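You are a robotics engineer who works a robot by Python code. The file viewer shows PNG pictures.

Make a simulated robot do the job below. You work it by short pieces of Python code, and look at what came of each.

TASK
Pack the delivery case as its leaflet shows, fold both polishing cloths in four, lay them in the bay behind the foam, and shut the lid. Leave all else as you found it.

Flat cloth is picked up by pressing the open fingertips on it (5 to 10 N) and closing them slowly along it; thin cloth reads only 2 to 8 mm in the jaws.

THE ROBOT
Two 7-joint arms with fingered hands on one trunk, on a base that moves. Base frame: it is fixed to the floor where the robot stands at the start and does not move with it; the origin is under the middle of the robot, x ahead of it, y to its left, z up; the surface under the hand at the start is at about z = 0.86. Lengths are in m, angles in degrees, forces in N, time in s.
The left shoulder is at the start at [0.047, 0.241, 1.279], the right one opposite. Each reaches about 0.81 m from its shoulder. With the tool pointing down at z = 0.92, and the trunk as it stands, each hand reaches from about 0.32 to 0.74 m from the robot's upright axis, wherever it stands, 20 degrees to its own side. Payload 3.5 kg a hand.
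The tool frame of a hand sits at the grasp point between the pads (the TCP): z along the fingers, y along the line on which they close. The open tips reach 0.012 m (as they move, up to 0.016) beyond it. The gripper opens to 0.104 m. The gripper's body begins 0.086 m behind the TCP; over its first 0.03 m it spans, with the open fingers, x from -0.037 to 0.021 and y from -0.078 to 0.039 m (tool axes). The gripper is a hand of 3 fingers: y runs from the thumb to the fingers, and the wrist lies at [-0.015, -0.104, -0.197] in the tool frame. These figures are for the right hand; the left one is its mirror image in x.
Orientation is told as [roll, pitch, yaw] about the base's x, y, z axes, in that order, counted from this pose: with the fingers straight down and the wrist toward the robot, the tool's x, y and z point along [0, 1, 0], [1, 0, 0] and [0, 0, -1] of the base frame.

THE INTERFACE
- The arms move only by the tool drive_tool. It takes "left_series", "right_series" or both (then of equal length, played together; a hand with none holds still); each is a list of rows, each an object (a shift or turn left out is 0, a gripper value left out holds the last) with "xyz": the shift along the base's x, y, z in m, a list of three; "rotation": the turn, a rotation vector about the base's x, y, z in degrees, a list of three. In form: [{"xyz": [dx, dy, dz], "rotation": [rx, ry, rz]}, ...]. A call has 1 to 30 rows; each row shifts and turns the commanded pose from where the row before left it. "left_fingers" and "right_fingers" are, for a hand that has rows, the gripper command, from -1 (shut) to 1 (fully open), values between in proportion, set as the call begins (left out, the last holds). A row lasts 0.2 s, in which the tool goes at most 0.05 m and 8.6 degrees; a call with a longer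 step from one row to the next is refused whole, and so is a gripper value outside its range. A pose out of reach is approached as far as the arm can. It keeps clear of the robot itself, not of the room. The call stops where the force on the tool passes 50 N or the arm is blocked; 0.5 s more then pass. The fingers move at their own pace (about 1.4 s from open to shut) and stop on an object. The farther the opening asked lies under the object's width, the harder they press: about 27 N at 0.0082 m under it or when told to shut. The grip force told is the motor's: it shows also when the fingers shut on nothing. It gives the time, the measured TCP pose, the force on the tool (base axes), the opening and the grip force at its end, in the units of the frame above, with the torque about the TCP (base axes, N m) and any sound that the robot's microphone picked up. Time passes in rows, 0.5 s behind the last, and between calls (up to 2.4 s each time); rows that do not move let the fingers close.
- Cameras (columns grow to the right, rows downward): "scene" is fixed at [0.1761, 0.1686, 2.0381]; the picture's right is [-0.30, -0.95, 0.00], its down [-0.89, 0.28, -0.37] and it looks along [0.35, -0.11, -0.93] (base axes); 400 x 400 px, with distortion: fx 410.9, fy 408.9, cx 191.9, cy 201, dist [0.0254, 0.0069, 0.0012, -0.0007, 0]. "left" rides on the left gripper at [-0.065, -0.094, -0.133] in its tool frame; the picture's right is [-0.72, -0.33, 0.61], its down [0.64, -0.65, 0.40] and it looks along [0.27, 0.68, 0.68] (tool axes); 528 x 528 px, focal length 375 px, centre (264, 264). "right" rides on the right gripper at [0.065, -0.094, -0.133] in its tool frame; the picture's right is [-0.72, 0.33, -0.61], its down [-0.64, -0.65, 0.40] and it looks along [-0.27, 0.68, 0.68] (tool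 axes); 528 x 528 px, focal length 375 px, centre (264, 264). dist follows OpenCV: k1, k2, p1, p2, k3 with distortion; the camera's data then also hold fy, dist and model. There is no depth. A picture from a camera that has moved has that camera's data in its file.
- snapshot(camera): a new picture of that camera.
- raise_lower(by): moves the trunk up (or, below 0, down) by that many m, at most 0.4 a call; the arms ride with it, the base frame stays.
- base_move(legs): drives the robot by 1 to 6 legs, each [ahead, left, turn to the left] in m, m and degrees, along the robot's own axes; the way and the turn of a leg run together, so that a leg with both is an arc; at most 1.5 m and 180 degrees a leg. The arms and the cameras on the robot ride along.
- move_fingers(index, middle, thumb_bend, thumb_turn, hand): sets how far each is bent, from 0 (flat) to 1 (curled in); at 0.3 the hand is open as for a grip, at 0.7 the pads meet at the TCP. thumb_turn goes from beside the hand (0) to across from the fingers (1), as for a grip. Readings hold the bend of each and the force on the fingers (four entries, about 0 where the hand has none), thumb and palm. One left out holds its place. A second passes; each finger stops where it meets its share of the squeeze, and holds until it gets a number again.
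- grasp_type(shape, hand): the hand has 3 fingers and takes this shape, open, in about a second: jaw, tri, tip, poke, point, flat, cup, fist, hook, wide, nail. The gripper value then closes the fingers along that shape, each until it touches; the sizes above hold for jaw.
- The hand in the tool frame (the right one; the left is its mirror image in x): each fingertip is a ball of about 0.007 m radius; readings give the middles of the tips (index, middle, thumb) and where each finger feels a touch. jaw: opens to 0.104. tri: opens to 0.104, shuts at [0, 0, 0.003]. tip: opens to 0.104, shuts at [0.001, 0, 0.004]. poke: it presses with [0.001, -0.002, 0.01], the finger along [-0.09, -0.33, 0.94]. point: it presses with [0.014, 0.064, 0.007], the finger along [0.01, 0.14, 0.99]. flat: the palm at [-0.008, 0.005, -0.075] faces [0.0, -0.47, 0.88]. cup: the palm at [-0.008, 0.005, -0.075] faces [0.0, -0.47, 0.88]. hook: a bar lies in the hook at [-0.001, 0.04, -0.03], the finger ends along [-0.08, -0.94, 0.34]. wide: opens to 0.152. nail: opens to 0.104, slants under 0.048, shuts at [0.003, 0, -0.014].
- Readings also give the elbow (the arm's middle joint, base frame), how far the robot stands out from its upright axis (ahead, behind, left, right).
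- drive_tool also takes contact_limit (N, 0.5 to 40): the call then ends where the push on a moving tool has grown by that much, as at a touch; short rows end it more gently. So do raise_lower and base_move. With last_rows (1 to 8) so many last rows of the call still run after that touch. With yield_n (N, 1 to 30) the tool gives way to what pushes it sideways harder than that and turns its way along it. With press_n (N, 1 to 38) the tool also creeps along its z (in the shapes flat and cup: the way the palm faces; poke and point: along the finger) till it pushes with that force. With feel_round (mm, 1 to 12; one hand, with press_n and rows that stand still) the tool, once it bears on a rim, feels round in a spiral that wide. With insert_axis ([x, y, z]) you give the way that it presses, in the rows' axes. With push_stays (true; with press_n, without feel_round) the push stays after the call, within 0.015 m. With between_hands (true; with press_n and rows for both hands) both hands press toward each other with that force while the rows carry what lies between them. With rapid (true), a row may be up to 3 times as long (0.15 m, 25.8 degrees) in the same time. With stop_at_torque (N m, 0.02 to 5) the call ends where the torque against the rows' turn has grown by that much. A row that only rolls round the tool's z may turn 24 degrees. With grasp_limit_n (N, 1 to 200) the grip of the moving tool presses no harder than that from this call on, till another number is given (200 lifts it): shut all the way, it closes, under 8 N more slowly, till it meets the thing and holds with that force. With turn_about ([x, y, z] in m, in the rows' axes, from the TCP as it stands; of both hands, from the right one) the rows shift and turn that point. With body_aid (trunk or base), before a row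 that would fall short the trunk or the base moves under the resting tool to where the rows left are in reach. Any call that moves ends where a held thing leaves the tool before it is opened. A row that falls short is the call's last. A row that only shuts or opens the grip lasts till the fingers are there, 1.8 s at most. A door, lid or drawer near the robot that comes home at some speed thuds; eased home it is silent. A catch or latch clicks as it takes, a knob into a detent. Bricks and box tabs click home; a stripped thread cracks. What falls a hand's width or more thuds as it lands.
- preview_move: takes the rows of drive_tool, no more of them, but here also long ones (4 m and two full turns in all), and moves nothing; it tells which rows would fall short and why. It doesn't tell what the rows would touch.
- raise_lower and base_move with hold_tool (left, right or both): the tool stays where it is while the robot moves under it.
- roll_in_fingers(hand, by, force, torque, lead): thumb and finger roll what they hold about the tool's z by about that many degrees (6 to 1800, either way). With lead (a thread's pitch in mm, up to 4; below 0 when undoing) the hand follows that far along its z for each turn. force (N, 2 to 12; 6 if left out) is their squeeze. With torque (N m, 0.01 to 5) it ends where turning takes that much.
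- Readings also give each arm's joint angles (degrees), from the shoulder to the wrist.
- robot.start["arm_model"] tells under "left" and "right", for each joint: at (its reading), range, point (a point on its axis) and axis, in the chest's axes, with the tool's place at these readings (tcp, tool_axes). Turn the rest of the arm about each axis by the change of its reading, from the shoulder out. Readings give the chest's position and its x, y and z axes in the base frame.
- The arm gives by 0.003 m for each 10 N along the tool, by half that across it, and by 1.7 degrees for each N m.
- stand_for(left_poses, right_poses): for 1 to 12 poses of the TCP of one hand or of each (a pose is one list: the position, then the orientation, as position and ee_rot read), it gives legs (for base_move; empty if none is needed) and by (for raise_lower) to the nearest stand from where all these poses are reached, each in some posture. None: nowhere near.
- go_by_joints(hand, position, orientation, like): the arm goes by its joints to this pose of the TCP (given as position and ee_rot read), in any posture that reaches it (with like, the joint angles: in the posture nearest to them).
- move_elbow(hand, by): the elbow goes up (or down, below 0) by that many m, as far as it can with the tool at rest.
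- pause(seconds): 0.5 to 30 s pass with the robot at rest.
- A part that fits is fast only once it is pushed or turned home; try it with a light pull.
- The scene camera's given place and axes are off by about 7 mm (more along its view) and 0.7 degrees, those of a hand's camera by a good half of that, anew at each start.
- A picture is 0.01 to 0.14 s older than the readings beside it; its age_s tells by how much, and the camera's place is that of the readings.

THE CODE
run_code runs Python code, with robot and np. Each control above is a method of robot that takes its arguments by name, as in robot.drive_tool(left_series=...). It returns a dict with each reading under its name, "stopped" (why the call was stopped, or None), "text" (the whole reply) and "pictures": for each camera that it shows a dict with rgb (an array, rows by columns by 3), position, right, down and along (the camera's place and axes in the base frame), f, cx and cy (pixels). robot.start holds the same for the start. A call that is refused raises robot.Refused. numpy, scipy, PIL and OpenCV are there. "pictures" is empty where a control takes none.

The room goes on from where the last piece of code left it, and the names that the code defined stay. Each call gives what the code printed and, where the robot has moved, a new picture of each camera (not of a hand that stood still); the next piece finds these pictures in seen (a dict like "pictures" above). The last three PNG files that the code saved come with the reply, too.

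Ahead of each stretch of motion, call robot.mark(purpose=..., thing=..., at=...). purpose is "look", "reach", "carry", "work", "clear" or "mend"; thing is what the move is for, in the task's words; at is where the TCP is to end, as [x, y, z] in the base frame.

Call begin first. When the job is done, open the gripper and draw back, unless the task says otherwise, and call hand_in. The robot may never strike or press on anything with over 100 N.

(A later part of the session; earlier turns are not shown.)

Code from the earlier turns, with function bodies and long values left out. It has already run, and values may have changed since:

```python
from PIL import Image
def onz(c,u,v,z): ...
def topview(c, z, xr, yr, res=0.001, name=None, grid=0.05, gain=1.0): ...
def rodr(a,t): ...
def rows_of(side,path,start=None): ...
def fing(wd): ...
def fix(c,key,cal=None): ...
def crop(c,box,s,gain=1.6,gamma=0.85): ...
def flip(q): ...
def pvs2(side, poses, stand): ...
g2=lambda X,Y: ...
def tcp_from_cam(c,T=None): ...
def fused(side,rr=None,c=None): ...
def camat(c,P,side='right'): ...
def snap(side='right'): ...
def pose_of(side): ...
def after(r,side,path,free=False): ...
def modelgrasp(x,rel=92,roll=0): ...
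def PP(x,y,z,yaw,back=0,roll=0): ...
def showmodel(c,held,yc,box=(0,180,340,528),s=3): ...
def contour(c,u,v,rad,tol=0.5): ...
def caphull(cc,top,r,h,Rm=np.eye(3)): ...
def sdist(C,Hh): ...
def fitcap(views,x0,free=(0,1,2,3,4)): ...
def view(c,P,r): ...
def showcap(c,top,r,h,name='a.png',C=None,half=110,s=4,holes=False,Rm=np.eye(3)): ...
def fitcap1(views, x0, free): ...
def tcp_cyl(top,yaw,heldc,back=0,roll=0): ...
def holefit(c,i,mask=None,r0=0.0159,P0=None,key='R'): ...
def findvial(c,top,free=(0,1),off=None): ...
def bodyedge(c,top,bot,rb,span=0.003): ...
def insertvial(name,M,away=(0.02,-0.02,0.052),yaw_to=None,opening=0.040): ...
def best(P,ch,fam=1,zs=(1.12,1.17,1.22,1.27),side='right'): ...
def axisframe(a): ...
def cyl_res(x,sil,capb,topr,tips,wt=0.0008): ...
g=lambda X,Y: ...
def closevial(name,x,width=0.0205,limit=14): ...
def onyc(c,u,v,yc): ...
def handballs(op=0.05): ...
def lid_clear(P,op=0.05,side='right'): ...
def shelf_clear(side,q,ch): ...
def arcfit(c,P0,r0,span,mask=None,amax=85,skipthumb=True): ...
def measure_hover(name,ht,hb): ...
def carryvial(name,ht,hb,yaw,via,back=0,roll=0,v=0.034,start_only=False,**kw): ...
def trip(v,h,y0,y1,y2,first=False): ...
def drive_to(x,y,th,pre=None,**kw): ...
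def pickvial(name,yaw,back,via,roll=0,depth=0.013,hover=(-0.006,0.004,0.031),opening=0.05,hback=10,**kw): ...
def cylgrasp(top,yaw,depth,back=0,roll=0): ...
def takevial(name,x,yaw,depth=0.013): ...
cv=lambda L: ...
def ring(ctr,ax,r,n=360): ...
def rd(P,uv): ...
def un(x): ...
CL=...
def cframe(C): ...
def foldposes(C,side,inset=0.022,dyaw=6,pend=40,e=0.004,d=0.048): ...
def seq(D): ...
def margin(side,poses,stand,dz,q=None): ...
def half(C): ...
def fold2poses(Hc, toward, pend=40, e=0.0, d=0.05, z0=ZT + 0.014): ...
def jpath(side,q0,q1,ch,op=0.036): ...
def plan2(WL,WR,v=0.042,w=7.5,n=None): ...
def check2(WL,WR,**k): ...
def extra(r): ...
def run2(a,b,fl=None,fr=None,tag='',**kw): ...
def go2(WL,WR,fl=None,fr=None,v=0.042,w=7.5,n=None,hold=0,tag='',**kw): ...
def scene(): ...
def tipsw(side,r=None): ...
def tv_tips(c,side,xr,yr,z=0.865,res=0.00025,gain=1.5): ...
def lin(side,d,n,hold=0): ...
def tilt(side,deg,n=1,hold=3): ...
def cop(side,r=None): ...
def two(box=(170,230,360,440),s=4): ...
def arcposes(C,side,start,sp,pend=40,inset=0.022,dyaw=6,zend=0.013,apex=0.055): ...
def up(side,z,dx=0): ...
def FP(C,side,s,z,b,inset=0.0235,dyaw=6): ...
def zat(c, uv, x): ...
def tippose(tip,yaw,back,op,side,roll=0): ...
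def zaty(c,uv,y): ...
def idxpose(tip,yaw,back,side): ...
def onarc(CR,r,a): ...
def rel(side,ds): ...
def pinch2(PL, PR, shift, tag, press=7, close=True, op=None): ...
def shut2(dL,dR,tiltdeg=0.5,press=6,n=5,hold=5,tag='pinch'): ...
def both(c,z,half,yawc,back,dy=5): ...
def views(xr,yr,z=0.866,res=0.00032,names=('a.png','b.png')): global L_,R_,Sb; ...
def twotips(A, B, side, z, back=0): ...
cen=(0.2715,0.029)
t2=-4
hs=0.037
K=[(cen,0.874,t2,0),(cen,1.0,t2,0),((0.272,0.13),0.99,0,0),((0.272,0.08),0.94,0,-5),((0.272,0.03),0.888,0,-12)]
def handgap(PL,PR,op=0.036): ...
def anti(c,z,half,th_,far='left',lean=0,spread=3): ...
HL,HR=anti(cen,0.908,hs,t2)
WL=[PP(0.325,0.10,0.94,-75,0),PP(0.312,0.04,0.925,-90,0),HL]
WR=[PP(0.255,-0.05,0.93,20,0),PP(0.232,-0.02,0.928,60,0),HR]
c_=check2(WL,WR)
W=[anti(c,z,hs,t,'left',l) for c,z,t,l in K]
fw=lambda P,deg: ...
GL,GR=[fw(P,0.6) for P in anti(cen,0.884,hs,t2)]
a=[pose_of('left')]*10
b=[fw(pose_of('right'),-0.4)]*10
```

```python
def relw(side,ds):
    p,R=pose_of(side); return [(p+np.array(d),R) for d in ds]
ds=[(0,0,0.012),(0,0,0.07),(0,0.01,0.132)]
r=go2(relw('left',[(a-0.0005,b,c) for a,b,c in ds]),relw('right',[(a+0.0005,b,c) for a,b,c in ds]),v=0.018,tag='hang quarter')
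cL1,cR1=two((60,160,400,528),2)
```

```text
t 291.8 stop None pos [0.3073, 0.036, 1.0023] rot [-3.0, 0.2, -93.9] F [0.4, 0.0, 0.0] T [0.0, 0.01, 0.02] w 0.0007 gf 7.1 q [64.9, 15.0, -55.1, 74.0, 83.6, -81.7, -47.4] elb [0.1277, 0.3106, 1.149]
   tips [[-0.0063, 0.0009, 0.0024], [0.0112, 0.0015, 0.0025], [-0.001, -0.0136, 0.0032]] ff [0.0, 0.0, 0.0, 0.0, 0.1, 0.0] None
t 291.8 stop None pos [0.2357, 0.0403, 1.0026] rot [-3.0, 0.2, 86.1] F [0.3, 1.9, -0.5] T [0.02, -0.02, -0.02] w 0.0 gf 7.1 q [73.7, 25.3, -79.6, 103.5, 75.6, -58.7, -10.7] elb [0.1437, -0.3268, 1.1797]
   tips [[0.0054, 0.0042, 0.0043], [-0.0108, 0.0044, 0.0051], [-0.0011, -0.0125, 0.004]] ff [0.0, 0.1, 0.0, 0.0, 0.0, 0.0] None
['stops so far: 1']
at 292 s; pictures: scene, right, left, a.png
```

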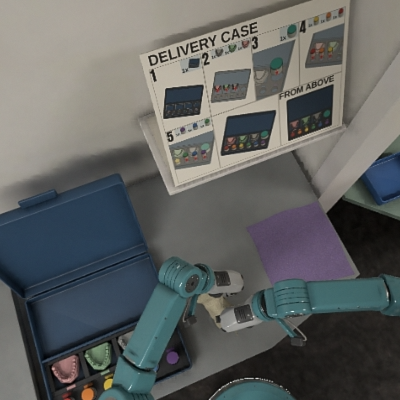

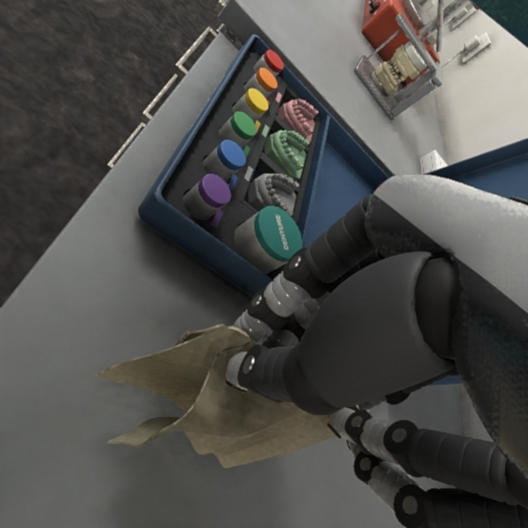

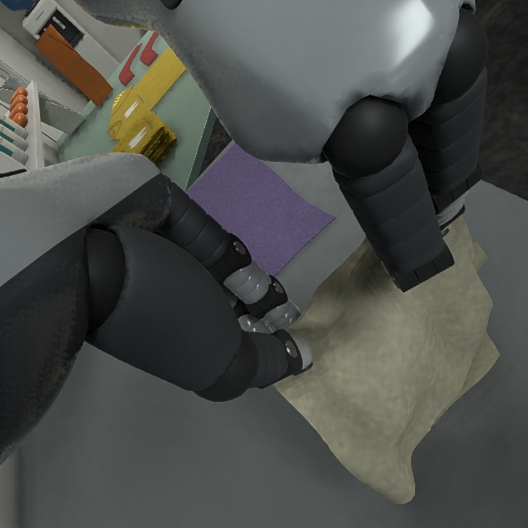

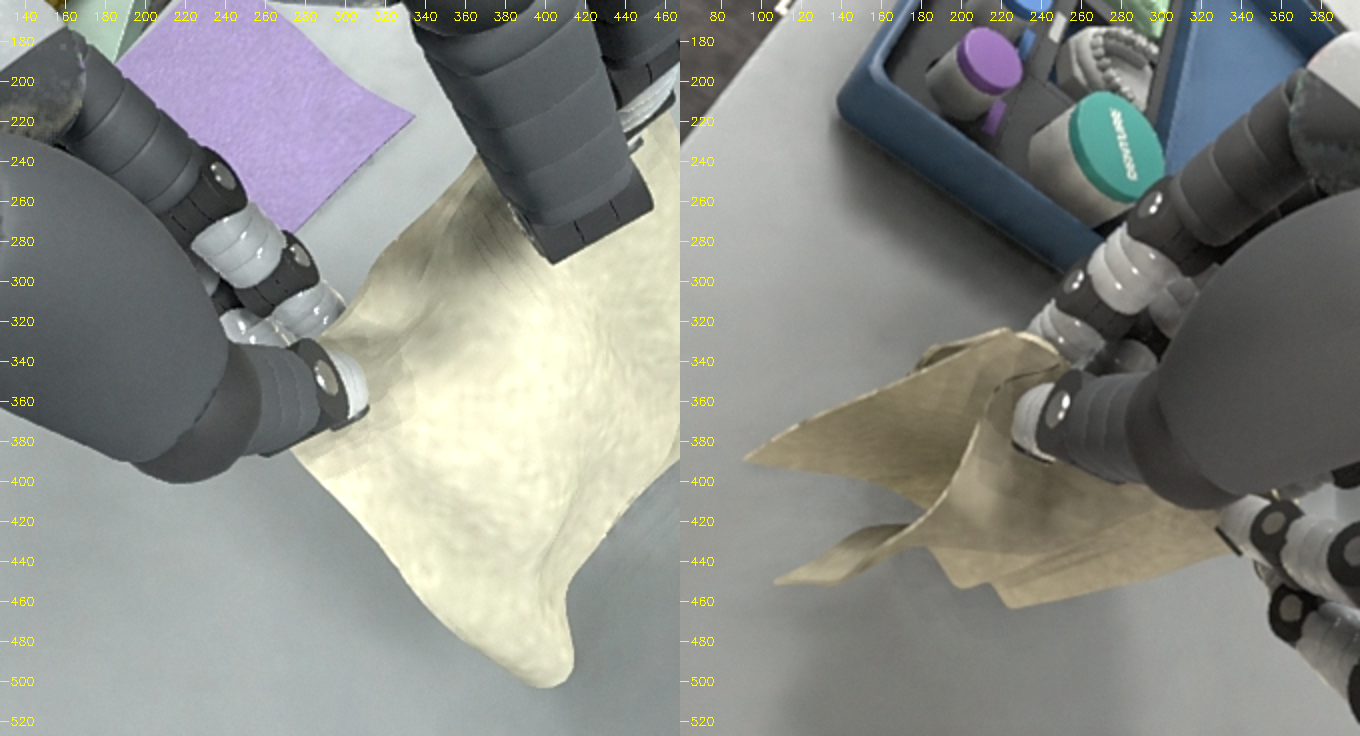

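```python
R_=fix(cR1,'R'); L_=fix(cL1,'L')
for z in (0.88,0.89,0.90,0.91): print(z,'R:',[onz(R_,*uv,z).round(3)[:2].tolist() for uv in((92,388),(107,450),(200,453),(224,463))],'L:',[onz(L_,*uv,z).round(3)[:2].tolist() for uv in((402,502),(497,355),(486,260))])
Sb=scene(); topview(Sb,0.90,(0.16,0.38),(-0.1,0.16),0.0003,'a.png',gain=1.5,grid=0.02);
```

```text
0.88 R: [[0.209, 0.026], [0.236, 0.001], [0.296, 0.025], [0.317, 0.027]] L: [[0.334, 0.101], [0.237, 0.068], [0.198, 0.018]]
0.89 R: [[0.207, 0.023], [0.233, -0.001], [0.29, 0.022], [0.311, 0.024]] L: [[0.331, 0.103], [0.238, 0.071], [0.2, 0.023]]
0.9 R: [[0.205, 0.02], [0.23, -0.003], [0.285, 0.019], [0.305, 0.021]] L: [[0.329, 0.104], [0.239, 0.074], [0.203, 0.028]]
0.91 R: [[0.202, 0.017], [0.226, -0.005], [0.279, 0.016], [0.298, 0.018]] L: [[0.326, 0.105], [0.24, 0.076], [0.205, 0.032]]
at 293 s; pictures: a.png
```

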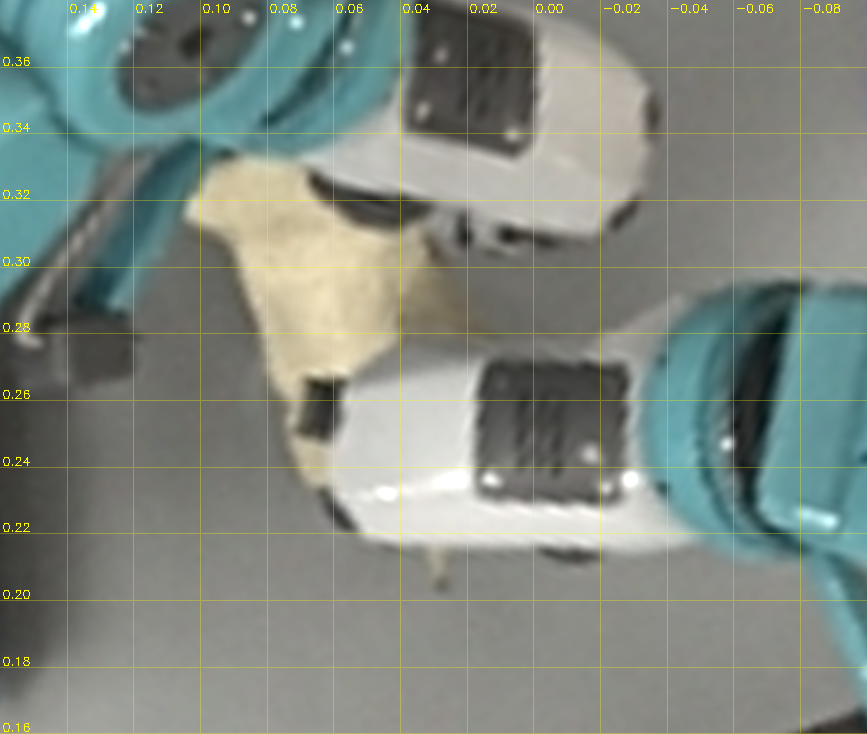

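```python
hs2=np.linalg.norm(pose_of('left')[0]-pose_of('right')[0])/2; print(hs2)
K=[((0.271,0.07),1.005,-2,-12),((0.270,0.10),1.0,0,-24),((0.269,0.085),0.977,0,-26),((0.268,0.052),0.947,0,-26),((0.267,0.015),0.912,0,-26),((0.266,-0.008),0.890,0,-26)]
W=[anti(c,z,hs2-0.0003,t,'left',l) for c,z,t,l in K]; WL=[w[0] for w in W]; WR=[w[1] for w in W]
c_=check2(WL,WR,v=0.015,w=5); print(c_[0],c_[1][0],[handgap(*w,0.0) for w in W])
if 'every' in c_[1][0]:
    r=go2(WL,WR,v=0.015,w=5,tag='lay quarter')
    cL1,cR1=two((60,160,400,528),2)
```

```text
0.03637079380351809
17 every row is in reach [0.0234, 0.0227, 0.0225, 0.0225, 0.0225, 0.0225]
t 296.7 stop None pos [0.3017, -0.0076, 0.8885] rot [-3.6, 26.3, -91.6] F [0.1, 0.1, -0.2] T [-0.03, -0.01, 0.0] w 0.0006 gf 7.3 q [71.2, -6.6, -82.4, 45.1, 76.1, -74.8, -41.1] elb [0.1341, 0.1923, 1.1647]
   tips [[-0.0063, 0.0009, 0.0024], [0.0112, 0.0015, 0.0025], [-0.0008, -0.0148, 0.0037]] ff [0.0, 0.0, 0.0, 0.0, 0.1, 0.1] None
t 296.7 stop None pos [0.2307, -0.0069, 0.8892] rot [-3.2, -26.1, 91.3] F [0.2, -0.1, 0.6] T [-0.01, 0.01, 0.01] w 0.0 gf 7.2 q [42.3, 35.7, -64.8, 90.7, 107.7, -40.6, -73.7] elb [0.0475, -0.3823, 1.0807]
   tips [[0.0054, 0.0042, 0.0043], [-0.0108, 0.0044, 0.0051], [-0.0004, -0.0112, 0.004]] ff [0.0, 0.1, 0.0, 0.0, 0.1, 0.0] None
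['stops so far: 1']
at 297 s; pictures: scene, right, left, a.png
```

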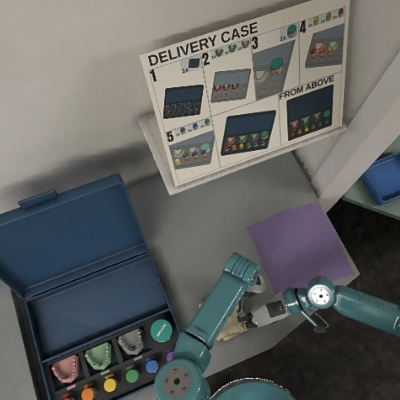

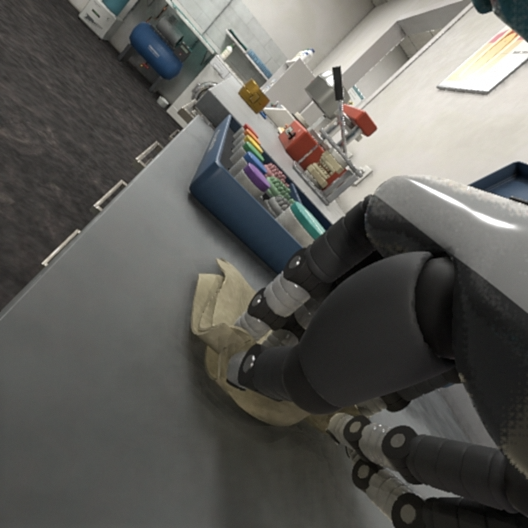

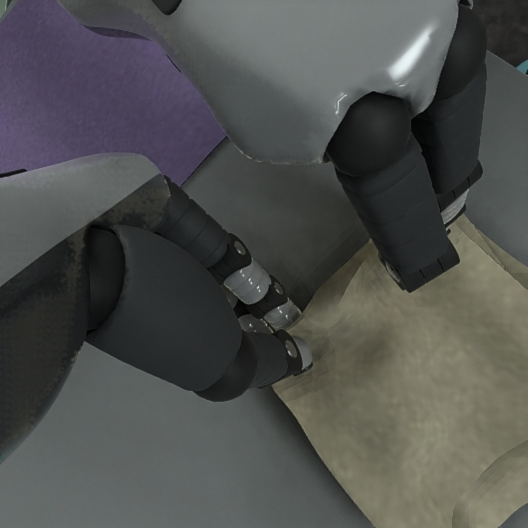

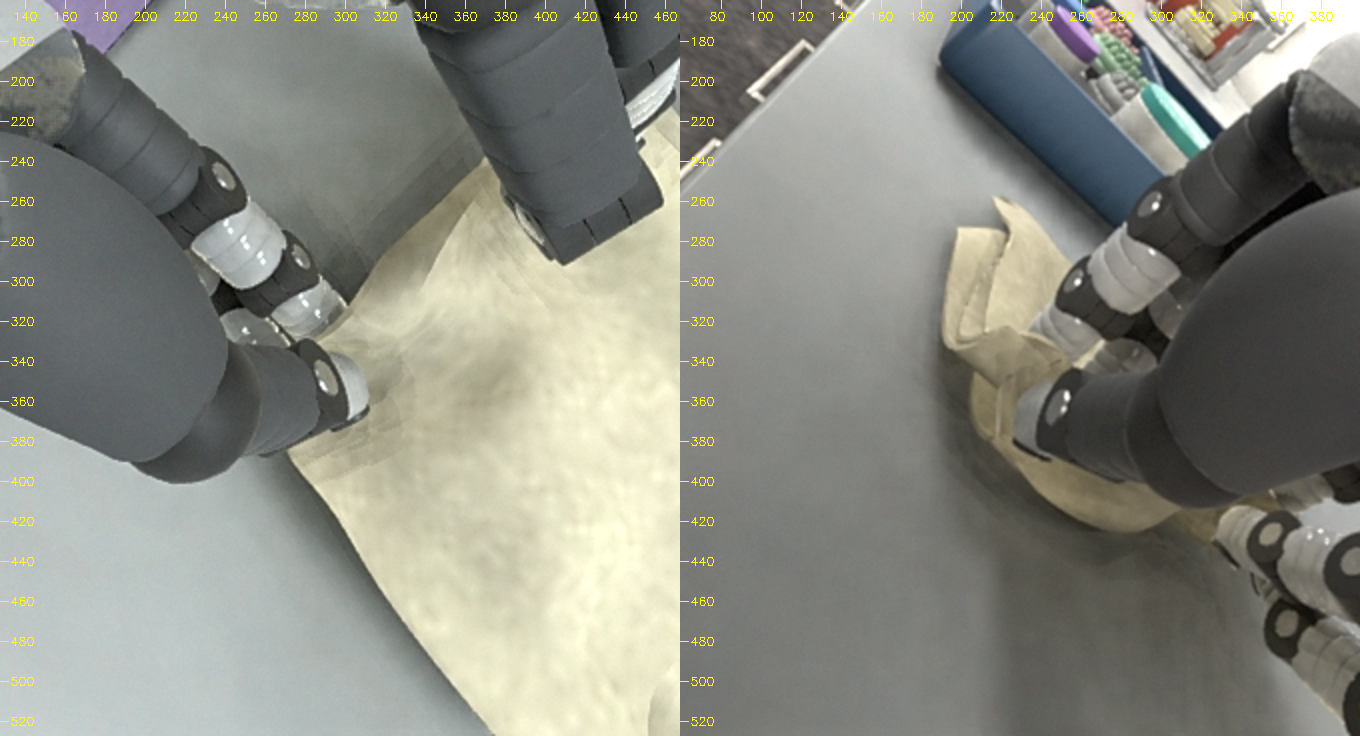

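```python
robot.mark(purpose='clear',thing='tan polishing cloth',at=[0.25,-0.12,0.96])
r=run2(lin('left',[0,-0.002,0.001],1,3),lin('right',[0,-0.002,0.001],1,3),fl=fing(0.036),fr=fing(0.036),tag='open')
pl,Rl=pose_of('left'); pr,Rr=pose_of('right')
WL=[(pl+[0,-0.008,0.03],Rl),PP(0.315,0.03,0.955,-80,-10),PP(0.32,0.10,0.965,-45,0),PP(0.31,0.13,0.965,-15,0)]
WR=[(pr+[0,-0.012,0.03],Rr),PP(0.235,-0.07,0.95,75,12),PP(0.27,-0.10,0.96,40,3),PP(0.31,-0.09,0.965,15,0)]
c_=check2(WL,WR); print(c_[0],c_[1][0],[handgap(a,b) for a,b in zip(*plan2(WL,WR))])
if 'every' in c_[1][0]:
    r=go2(WL,WR,tag='clear tan')
    views((0.17,0.37),(-0.08,0.16),z=0.868,res=0.0003)
```

```text
t 297.8 stop None pos [0.3014, -0.0092, 0.8899] rot [-3.6, 26.3, -91.5] F [-1.0, 0.4, -0.1] T [-0.01, -0.03, 0.03] w 0.0355 gf 0.1 q [71.2, -6.8, -82.3, 45.2, 76.0, -74.9, -41.0] elb [0.1357, 0.1923, 1.1683]
   tips [[-0.0065, 0.0246, 0.0035], [0.0109, 0.0244, 0.0043], [-0.0001, -0.0255, 0.0024]] ff [0.1, 0.0, 0.0, 0.0, 0.0, 0.0] [-0.23, -0.19, 0.03]
t 297.8 stop None pos [0.2286, -0.01, 0.8909] rot [-3.2, -26.1, 91.3] F [0.8, -0.2, -0.2] T [0.0, 0.02, -0.01] w 0.0363 gf 0.0 q [42.2, 36.1, -64.7, 91.1, 107.7, -40.7, -73.6] elb [0.0459, -0.3848, 1.0802]
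   tips [[0.0057, 0.0251, 0.0042], [-0.0106, 0.0251, 0.0038], [0.0007, -0.026, 0.0034]] ff [0.0, 0.0, 0.1, 0.0, 0.0, 0.0] [0.24, -0.03, 0.18]
['stops so far: 1']
14 every row is in reach [0.0227, 0.0255, 0.0323, 0.033, 0.0457, 0.0637, 0.0832, 0.0966, 0.1084, 0.119, 0.1287, 0.1341, 0.1032, 0.0887]
t 301.2 stop None pos [0.3109, 0.1305, 0.9648] rot [0.2, -0.1, -15.0] F [1.1, 0.4, -0.3] T [-0.02, 0.0, -0.01] w 0.0358 gf 0.0 q [59.3, 36.6, -69.2, 110.2, 34.6, -74.0, 52.4] elb [0.0785, 0.4144, 1.1385]
   tips [[-0.0065, 0.0246, 0.0035], [0.0109, 0.0244, 0.0043], [-0.0001, -0.0255, 0.0024]] ff [0.0, 0.0, 0.1, 0.1, 0.0, 0.0] None
t 301.2 stop None pos [0.3119, -0.0904, 0.965] rot [0.0, 0.0, 14.9] F [-0.4, 0.5, 0.5] T [0.01, -0.01, 0.03] w 0.0368 gf 0.0 q [55.9, 35.3, -65.7, 111.7, 31.6, -78.1, 53.9] elb [0.0892, -0.3794, 1.1262]
   tips [[0.0057, 0.0251, 0.0042], [-0.0106, 0.0251, 0.0038], [0.0007, -0.026, 0.0034]] ff [0.1, 0.1, 0.0, 0.0, 0.0, 0.1] None
['stops so far: 1']
at 301 s; pictures: scene, right, left, a.png, b.png
```

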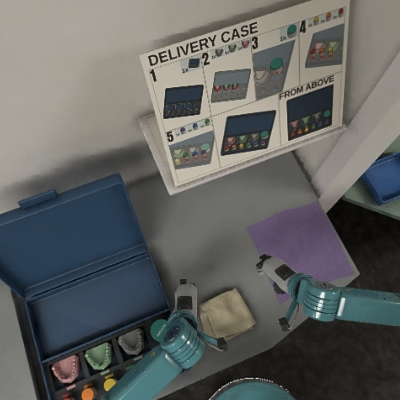

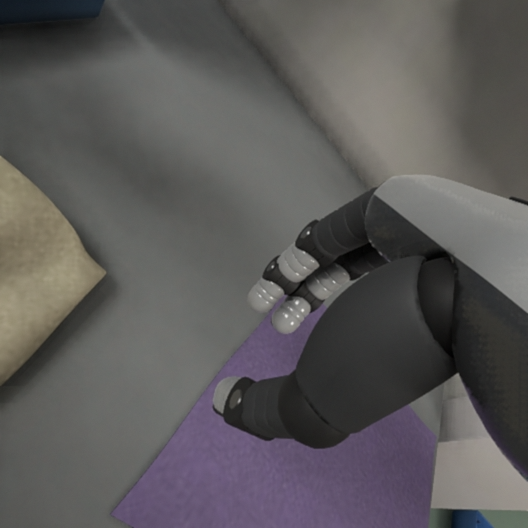

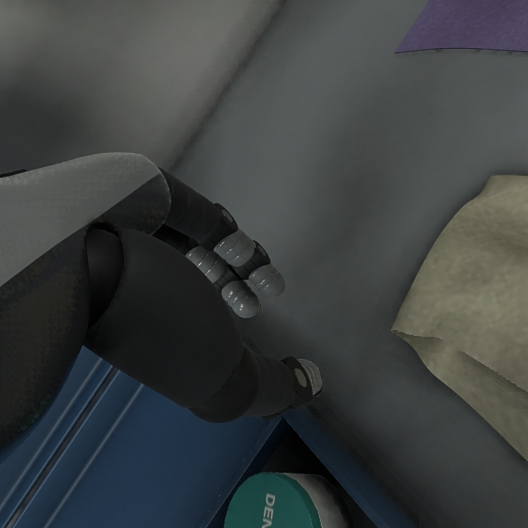

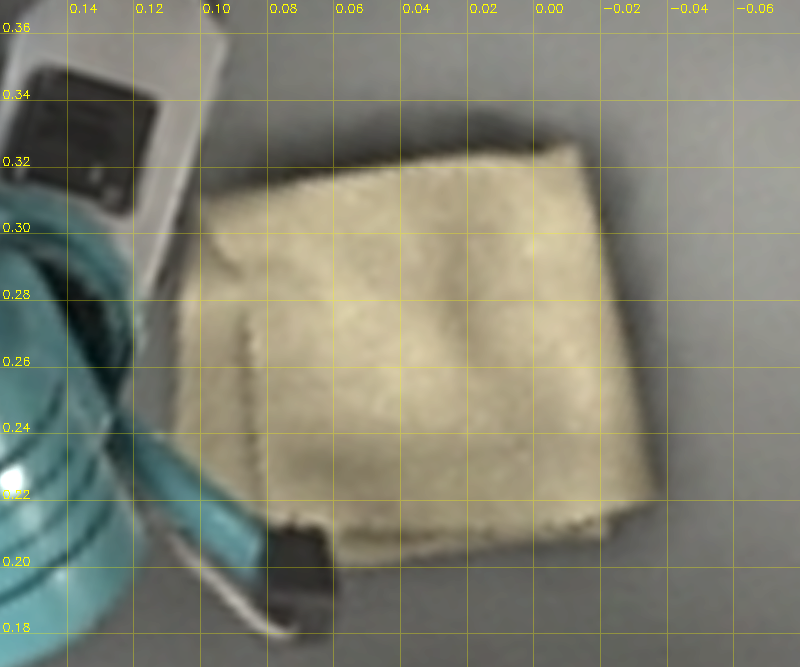

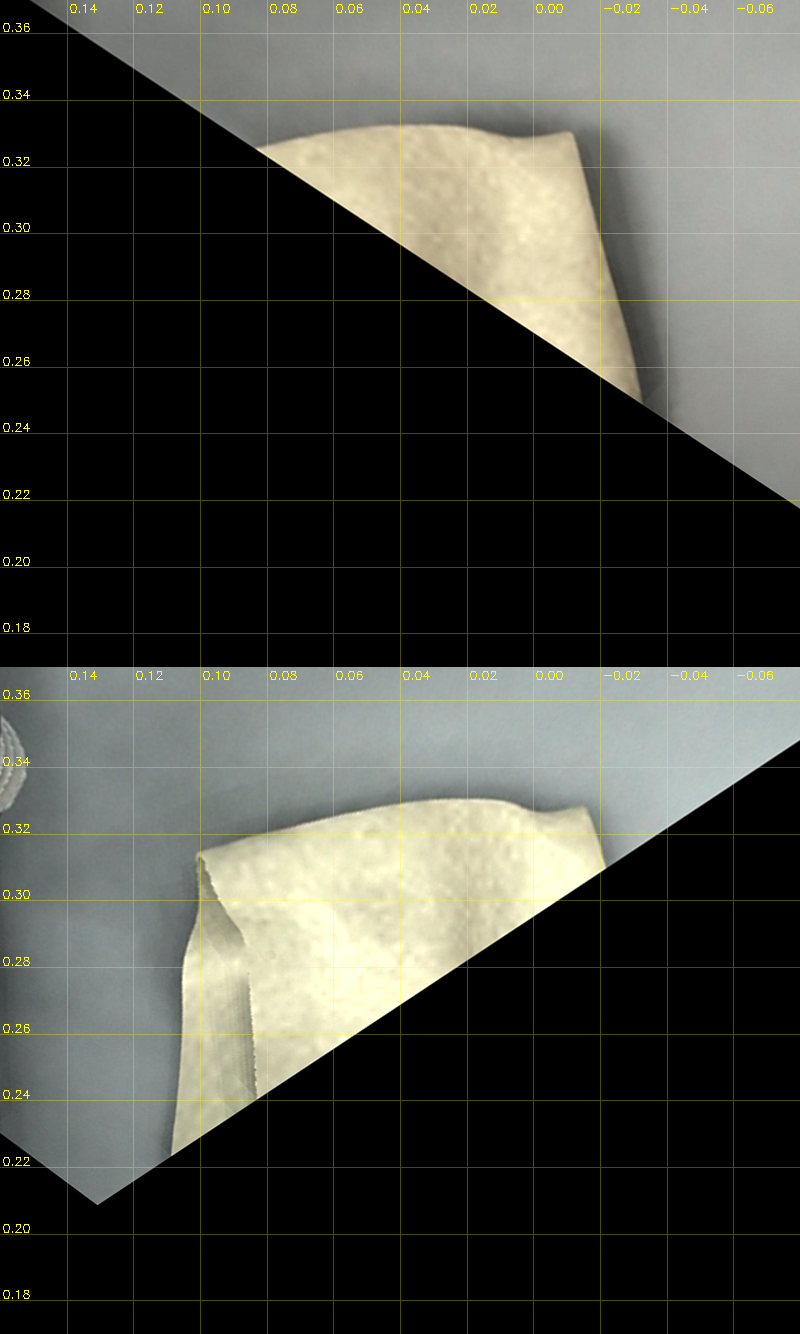

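```python
C=CL['purple']; u,v,L,th=cframe(C); U=np.r_[u,0]; V=np.r_[v,0]; cp=C.mean(0); print(cp,th,L)
K1=[(cp,0.874,th,0),(cp+[0.0,0.005],0.95,th,3),(cp+[0.02,0.015],1.005,th,18),(cp+[0.03,0.02],0.998,th,28),(cp+[0.012,0.02],0.975,th,30),(cp+[-0.025,0.018],0.94,th,30),(cp+[-0.06,0.016],0.905,th,30),(cp+[-0.078,0.015],0.888,th,30)]
W1=[both(c,z,0.092,t,b,6) for c,z,t,b in K1]
c2_=np.array([0.342,-0.21])
K2=[(c2_,0.874,th,0),(c2_,1.0,th,0),(c2_+[0,0.07],1.0,th,-26),(c2_+[0,-0.035],0.89,th,-26)]
for st in ((-0.13,-0.245,3),(-0.11,-0.24,3),(-0.09,-0.24,3)):
    print(st,[[int(a[0]) for a in margin(s,[w[i] for w in W1],st,0)] for i,s in enumerate(('left','right'))])
    W2=[anti(c,z,0.038,t,'left',l) for c,z,t,l in K2]
    print('   ',[[int(a[0]) for a in margin(s,[w[i] for w in W2],st,0)] for i,s in enumerate(('left','right'))])
    for i,s in enumerate(('left','right')): print('   ',pvs2(s,[w[i] for w in W1]+[w[i] for w in W2],st))
```

```text
[ 0.37675 -0.228  ] 3.146284585340617 0.2368570243839097
(-0.13, -0.245, 3) [[43, 36, 29, 29, 27, 25, 26, 26], [44, 37, 30, 30, 29, 27, 27, 28]]
    [[32, 39, 32, 9], [43, 46, 41, 46]]
    every row is in reach
    every row is in reach
(-0.11, -0.24, 3) [[40, 33, 25, 25, 24, 22, 23, 24], [42, 32, 25, 26, 25, 23, 24, 25]]
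    [[35, 41, 33, 15], [46, 41, 44, 49]]
    every row is in reach
    every row is in reach
(-0.09, -0.24, 3) [[38, 28, 20, 21, 20, 19, 20, 21], [37, 27, 21, 22, 21, 20, 21, 22]]
    [[39, 44, 34, 19], [47, 36, 42, 50]]
    every row is in reach
    every row is in reach
at 301 s; pictures: scene
```

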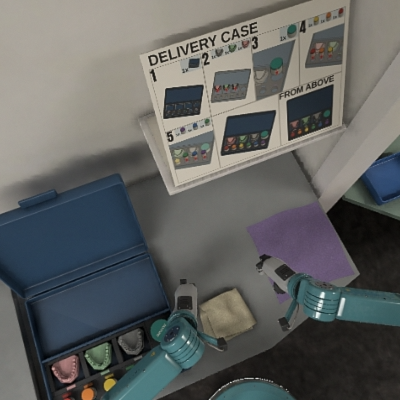

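```python
robot.mark(purpose='reach',thing='purple polishing cloth',at=[0.382,-0.32,0.875])
r=drive_to(-0.105,-0.24,3)
Sp=scene(); topview(Sp,0.861,(0.22,0.54),(-0.39,-0.07),0.0004,'a.png',gain=1.6,grid=0.02)
R_=fix(snap('right'),'R'); L_=fix(snap('left'),'L')
Image.fromarray(np.hstack([topview(L_,0.861,(0.22,0.54),(-0.39,-0.07),0.0005,None,gain=2.2,grid=0.02),topview(R_,0.861,(0.22,0.54),(-0.39,-0.07),0.0005,None,gain=1.8,grid=0.02)])).save('b.png')
```

```text
base [-0.1018, -0.2386, 3.5] None [0.3836, -0.0984, 0.9651] [0.3896, -0.3176, 0.9643]
at 303 s; pictures: scene, right, left, a.png, b.png
```

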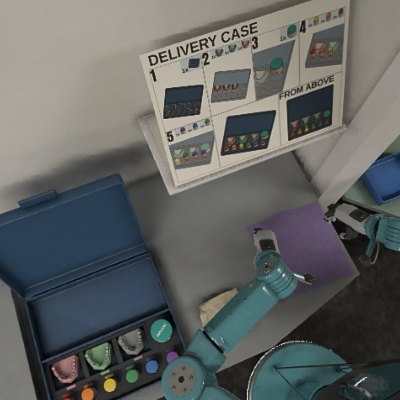

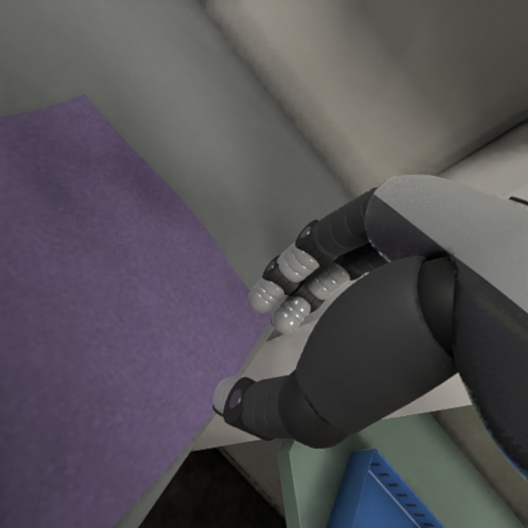

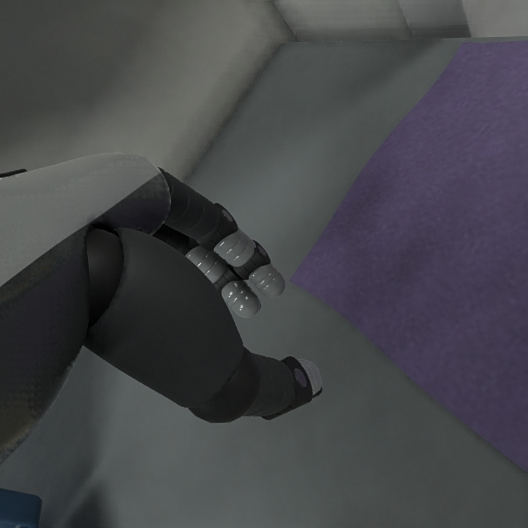

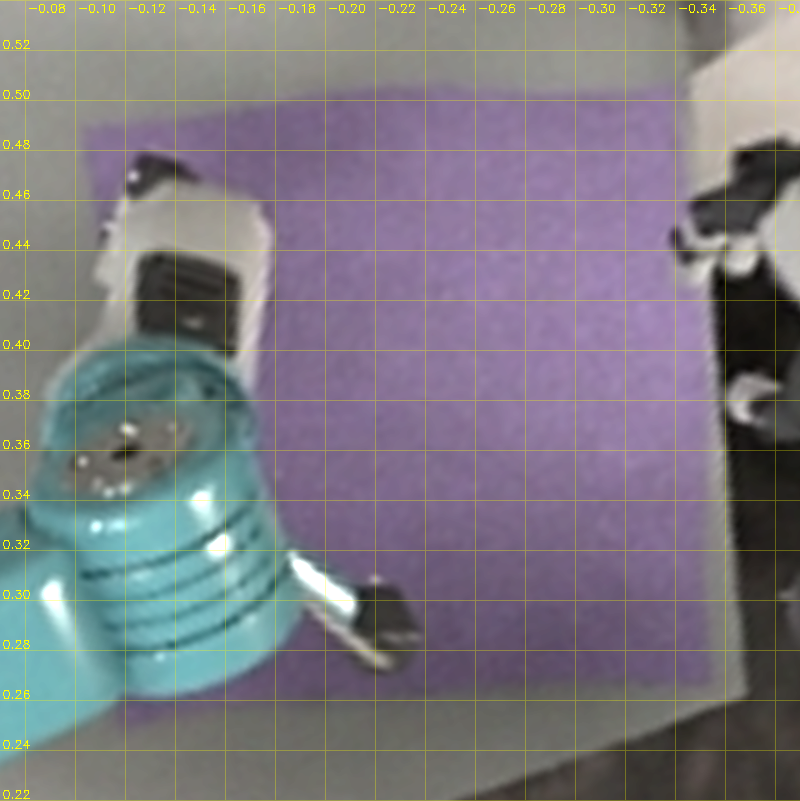

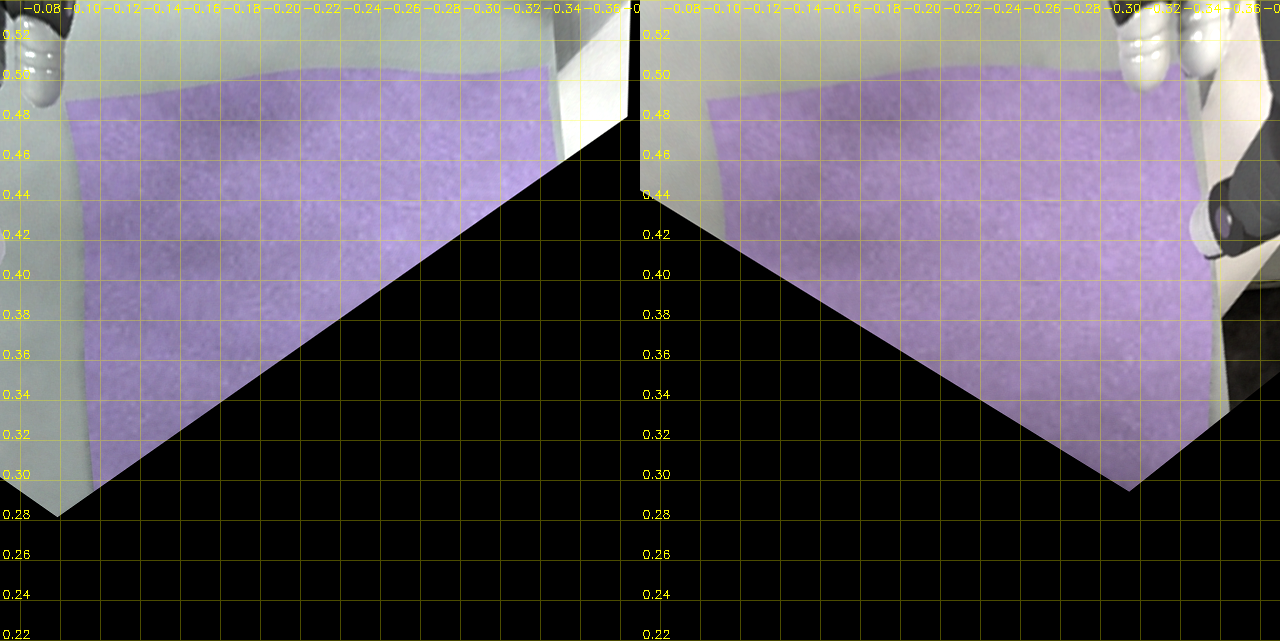

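```python
cp=np.array([0.379,-0.2335]); th=3.8; U=np.array([np.cos(np.radians(th)),np.sin(np.radians(th)),0]); V=np.array([-U[1],U[0],0])
GL,GR=both(cp,0.882,0.094,th,-0.3,4); HL,HR=both(cp,0.905,0.094,th,-0.3,4)
print(check2([HL,GL],[HR,GR])[1][0],handgap(GL,GR))
r=go2([HL,GL],[HR,GR],v=0.025,tag='over midline purple')
r=run2(lin('left',[0,0,-0.006],2,5),lin('right',[0,0,-0.006],2,5),tag='press mid',press_n=7); print('cop',cop('left'),cop('right'))
print(tipsw('left').round(3),tipsw('right').round(3))
```

```text
every row is in reach 0.0142
t 305.0 stop None pos [0.3741, -0.1397, 0.8805] rot [0.0, 0.2, -0.2] F [0.0, 0.2, 0.8] T [-0.02, 0.03, 0.0] w 0.0358 gf 0.0 q [50.3, 25.0, -73.6, 100.5, 16.8, -77.4, 68.7] elb [0.1314, 0.1223, 1.0877]
   tips [[-0.0065, 0.0246, 0.0035], [0.0109, 0.0244, 0.0043], [-0.0001, -0.0255, 0.0024]] ff [0.0, 0.1, 0.1, 0.1, 0.1, 0.0] None
t 305.0 stop None pos [0.3848, -0.3268, 0.8802] rot [0.0, 0.4, 7.9] F [-1.0, 0.5, -0.1] T [0.03, 0.01, 0.02] w 0.0368 gf 0.0 q [46.7, 32.6, -68.4, 104.4, 18.6, -73.6, 62.7] elb [0.1509, -0.6037, 1.0863]
   tips [[0.0057, 0.0251, 0.0042], [-0.0106, 0.0251, 0.0038], [0.0007, -0.026, 0.0034]] ff [0.1, 0.1, 0.0, 0.1, 0.1, 0.1] None
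['stops so far: 1']
t 306.9 stop None pos [0.3739, -0.139, 0.8724] rot [0.0, -0.2, -0.1] F [0.2, 1.7, 7.8] T [0.09, -0.13, 0.01] w 0.0361 gf 0.0 q [49.4, 24.7, -73.9, 99.4, 15.3, -76.1, 69.0] elb [0.1331, 0.1183, 1.0816]
   tips [[-0.0071, 0.025, 0.0031], [0.0109, 0.0244, 0.0043], [-0.0001, -0.0255, 0.0024]] ff [0.1, 0.0, 0.0, 0.0, 0.2, 0.1] [0.04, 0.95, 8.1]
t 306.9 stop None pos [0.3868, -0.3279, 0.8723] rot [-0.1, 0.2, 7.9] F [-1.2, -1.5, 6.9] T [-0.05, 0.02, 0.01] w 0.0339 gf 0.1 q [45.9, 32.3, -68.5, 102.9, 17.7, -72.3, 62.6] elb [0.1504, -0.6009, 1.0824]
   tips [[0.0057, 0.0251, 0.0042], [-0.0097, 0.0236, 0.0041], [0.0007, -0.026, 0.0034]] ff [0.0, 0.0, 0.1, 0.0, 0.0, 0.0] [-0.09, -1.43, 7.84]
['stops so far: 1']
cop [0.0099 0.0159] [-0.004 -0.003]
[[ 0.399 -0.146  0.869]
 [ 0.398 -0.128  0.868]
 [ 0.348 -0.139  0.87 ]] [[ 0.411 -0.319  0.868]
 [ 0.411 -0.334  0.868]
 [ 0.361 -0.331  0.869]]
at 307 s; pictures: scene, right, left
```

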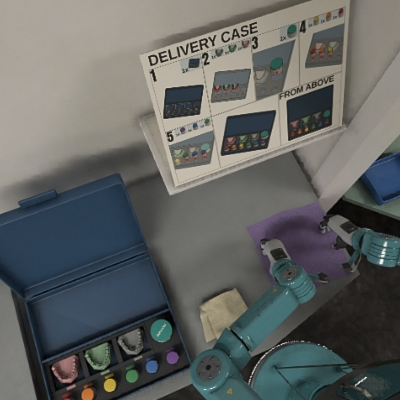

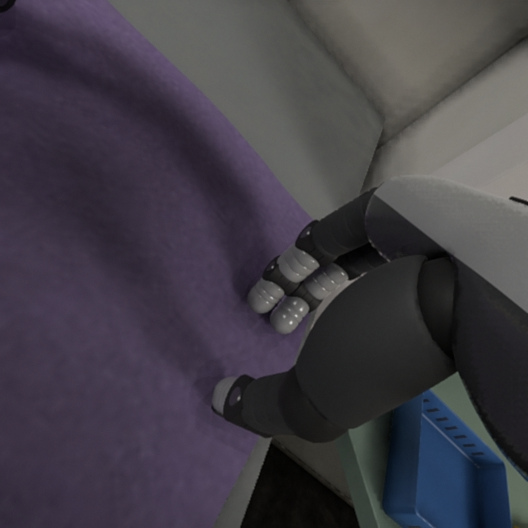

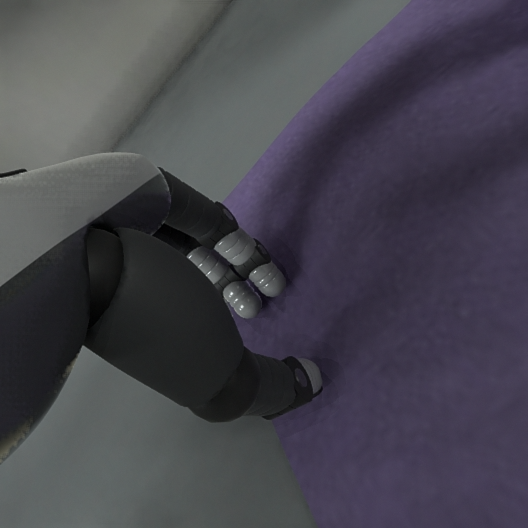

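```python
robot.mark(purpose='work',thing='purple polishing cloth',at=[0.30,-0.31,0.888])
a=[fw(pose_of('left'),-0.2)]*10; b=[pose_of('right')]*10
r=run2(a,b,fl=-1,fr=-1,tag='pinch mid purple',press_n=7,grasp_limit_n=7)
cL1,cR1=snap('left'),snap('right')
Image.fromarray(np.hstack([crop(cL1,(200,100,528,480),2,2.6,0.8)[0],crop(cR1,(0,100,328,480),2,2.0,0.85)[0]])).save('a.png')
Sp=scene(); topview(Sp,0.861,(0.22,0.54),(-0.39,-0.07),0.0004,'b.png',gain=1.8,grid=0.02);
```

```text
t 309.4 stop None pos [0.3741, -0.141, 0.8744] rot [-0.3, 0.1, -0.2] F [-0.5, -0.6, 7.3] T [0.0, 0.05, -0.03] w 0.0002 gf 6.8 q [49.5, 24.6, -73.7, 99.4, 15.8, -76.1, 68.8] elb [0.134, 0.1194, 1.0806]
   tips [[-0.0068, 0.0043, 0.0054], [0.0118, 0.0036, 0.0033], [0.0, -0.0097, 0.004]] ff [0.1, 0.0, 0.0, 0.1, 0.0, 0.0] [0.17, -0.4, 7.24]
t 309.4 stop None pos [0.3871, -0.3265, 0.8736] rot [0.1, 0.0, 7.9] F [0.7, 0.6, 6.5] T [0.01, 0.06, 0.0] w 0.0002 gf 7.2 q [45.9, 32.2, -68.4, 103.0, 17.6, -72.2, 62.6] elb [0.1516, -0.6001, 1.0812]
   tips [[0.0065, 0.0034, 0.0051], [-0.0111, 0.004, 0.0051], [-0.0005, -0.0092, 0.0041]] ff [0.1, 0.1, 0.1, 0.0, 0.0, 0.0] [0.14, 0.05, 7.27]
['stops so far: 1']
at 309 s; pictures: scene, right, left, a.png, b.png
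```

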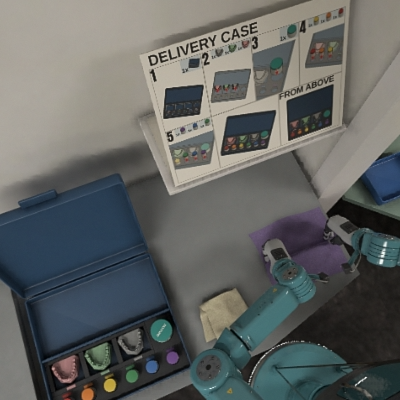

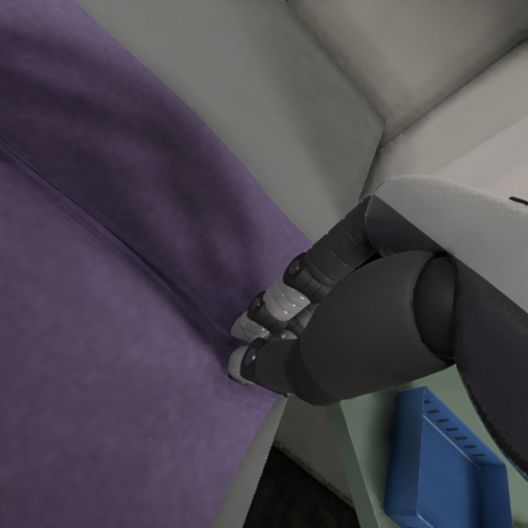

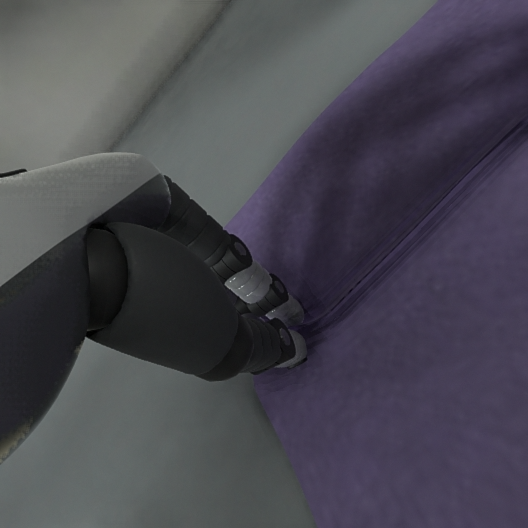

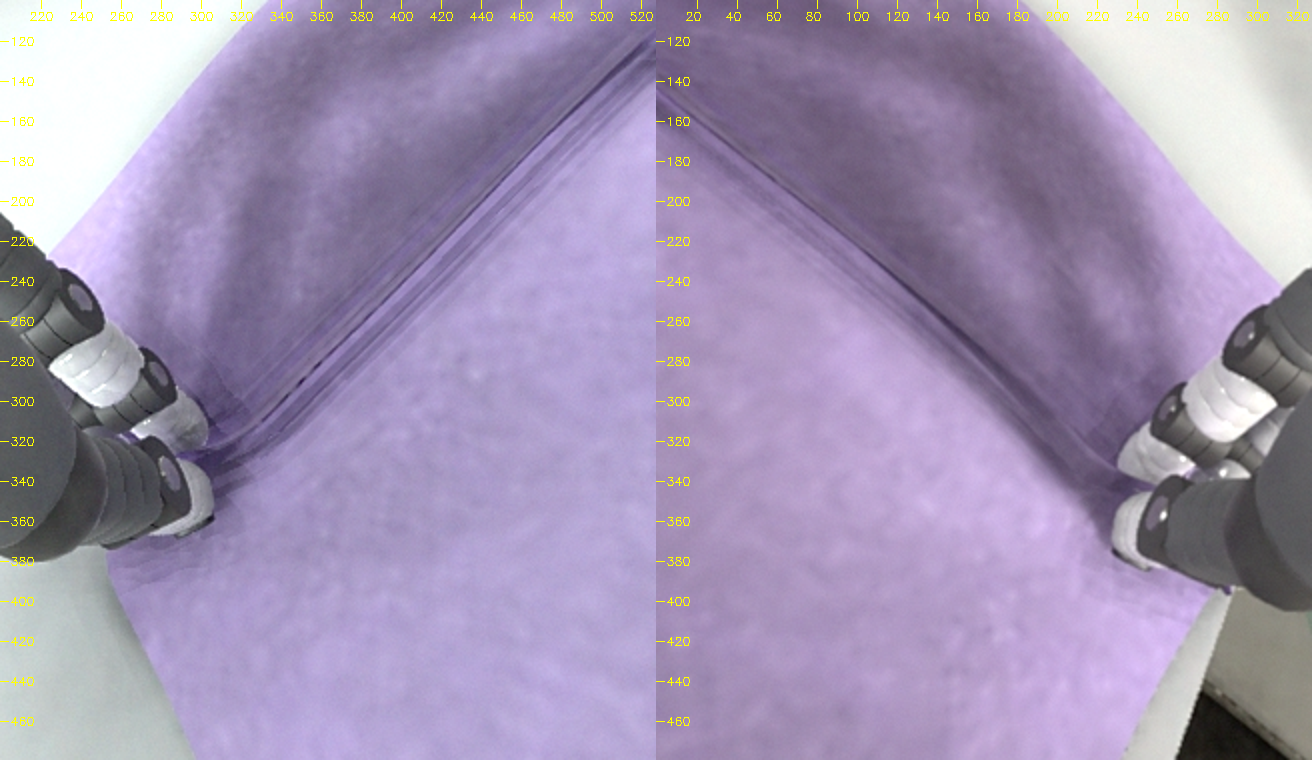

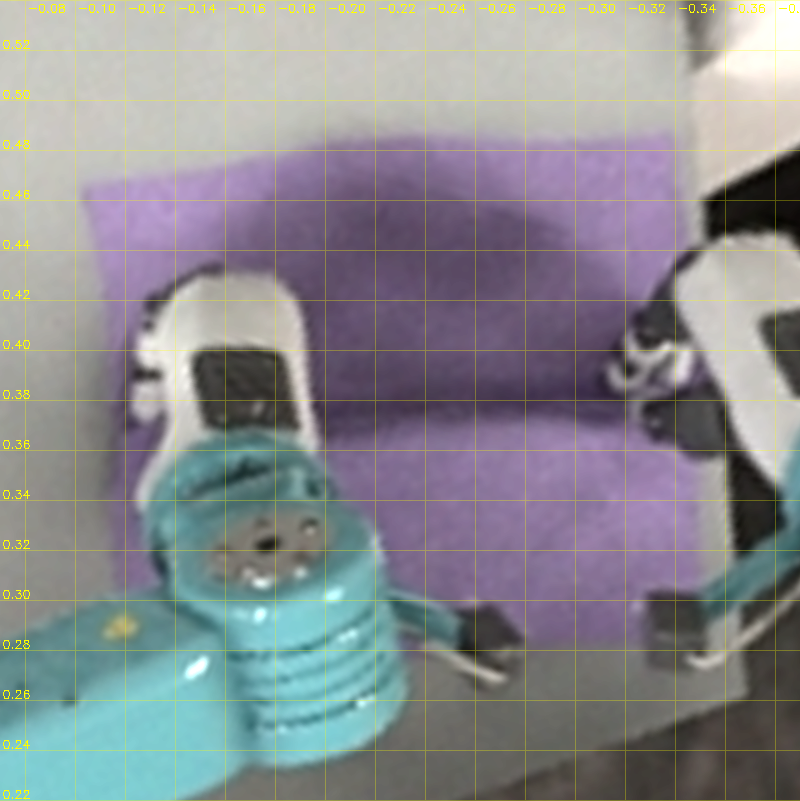

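```python
pl,pr=pose_of('left')[0],pose_of('right')[0]; hs=np.linalg.norm(pl-pr)/2-0.0004; c0=(pl+pr)[:2]/2; print(hs,c0)
K=[(c0,0.888,th,0),(c0+[0.0,0.004],0.95,th,3),(c0+[0.012,0.014],1.005,3.5,16),(c0+[0.026,0.022],1.003,3.2,28)]
W=[both(c,z,hs,t,b,4) for c,z,t,b in K]; WL=[w[0] for w in W]; WR=[w[1] for w in W]
c_=check2(WL,WR,v=0.018,w=5); print(c_[0],c_[1][0],[handgap(*w,0.0) for w in W])
if 'every' in c_[1][0]:
    r=go2(WL,WR,v=0.018,w=5,tag='hang purple')
    cL1,cR1=snap('left'),snap('right')
    Image.fromarray(np.hstack([crop(cL1,(200,150,528,528),2,2.6,0.8)[0],crop(cR1,(0,150,328,528),2,2.0,0.85)[0]])).save('a.png')
```

```text
0.09251613463083291 [ 0.38041158 -0.23347135]
12 every row is in reach [0.0113, 0.0123, 0.0162, 0.0189]
t 312.4 stop None pos [0.3998, -0.118, 0.9994] rot [0.4, -27.8, -0.7] F [-0.5, -1.2, -0.5] T [0.0, -0.02, 0.01] w 0.0002 gf 7.1 q [51.0, 33.3, -73.8, 119.7, -8.2, -80.1, 75.5] elb [0.1258, 0.1619, 1.0991]
   tips [[-0.0066, 0.0041, 0.0038], [0.0106, 0.0037, 0.0042], [0.0006, -0.0097, 0.0041]] ff [0.0, 0.1, 0.1, 0.0, 0.0, 0.0] None
t 312.4 stop None pos [0.4092, -0.3043, 0.9993] rot [-0.3, -27.7, 7.4] F [-0.3, 0.5, -0.6] T [0.0, 0.01, -0.02] w 0.0002 gf 7.3 q [47.1, 34.3, -69.1, 120.7, -8.3, -78.2, 71.9] elb [0.1515, -0.6094, 1.0917]
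   tips [[0.0051, 0.0035, 0.0054], [-0.0111, 0.004, 0.0051], [-0.0006, -0.0093, 0.0036]] ff [0.0, 0.0, 0.1, 0.1, 0.1, 0.0] None
['stops so far: 1']
at 313 s; pictures: scene, right, left, a.png
```

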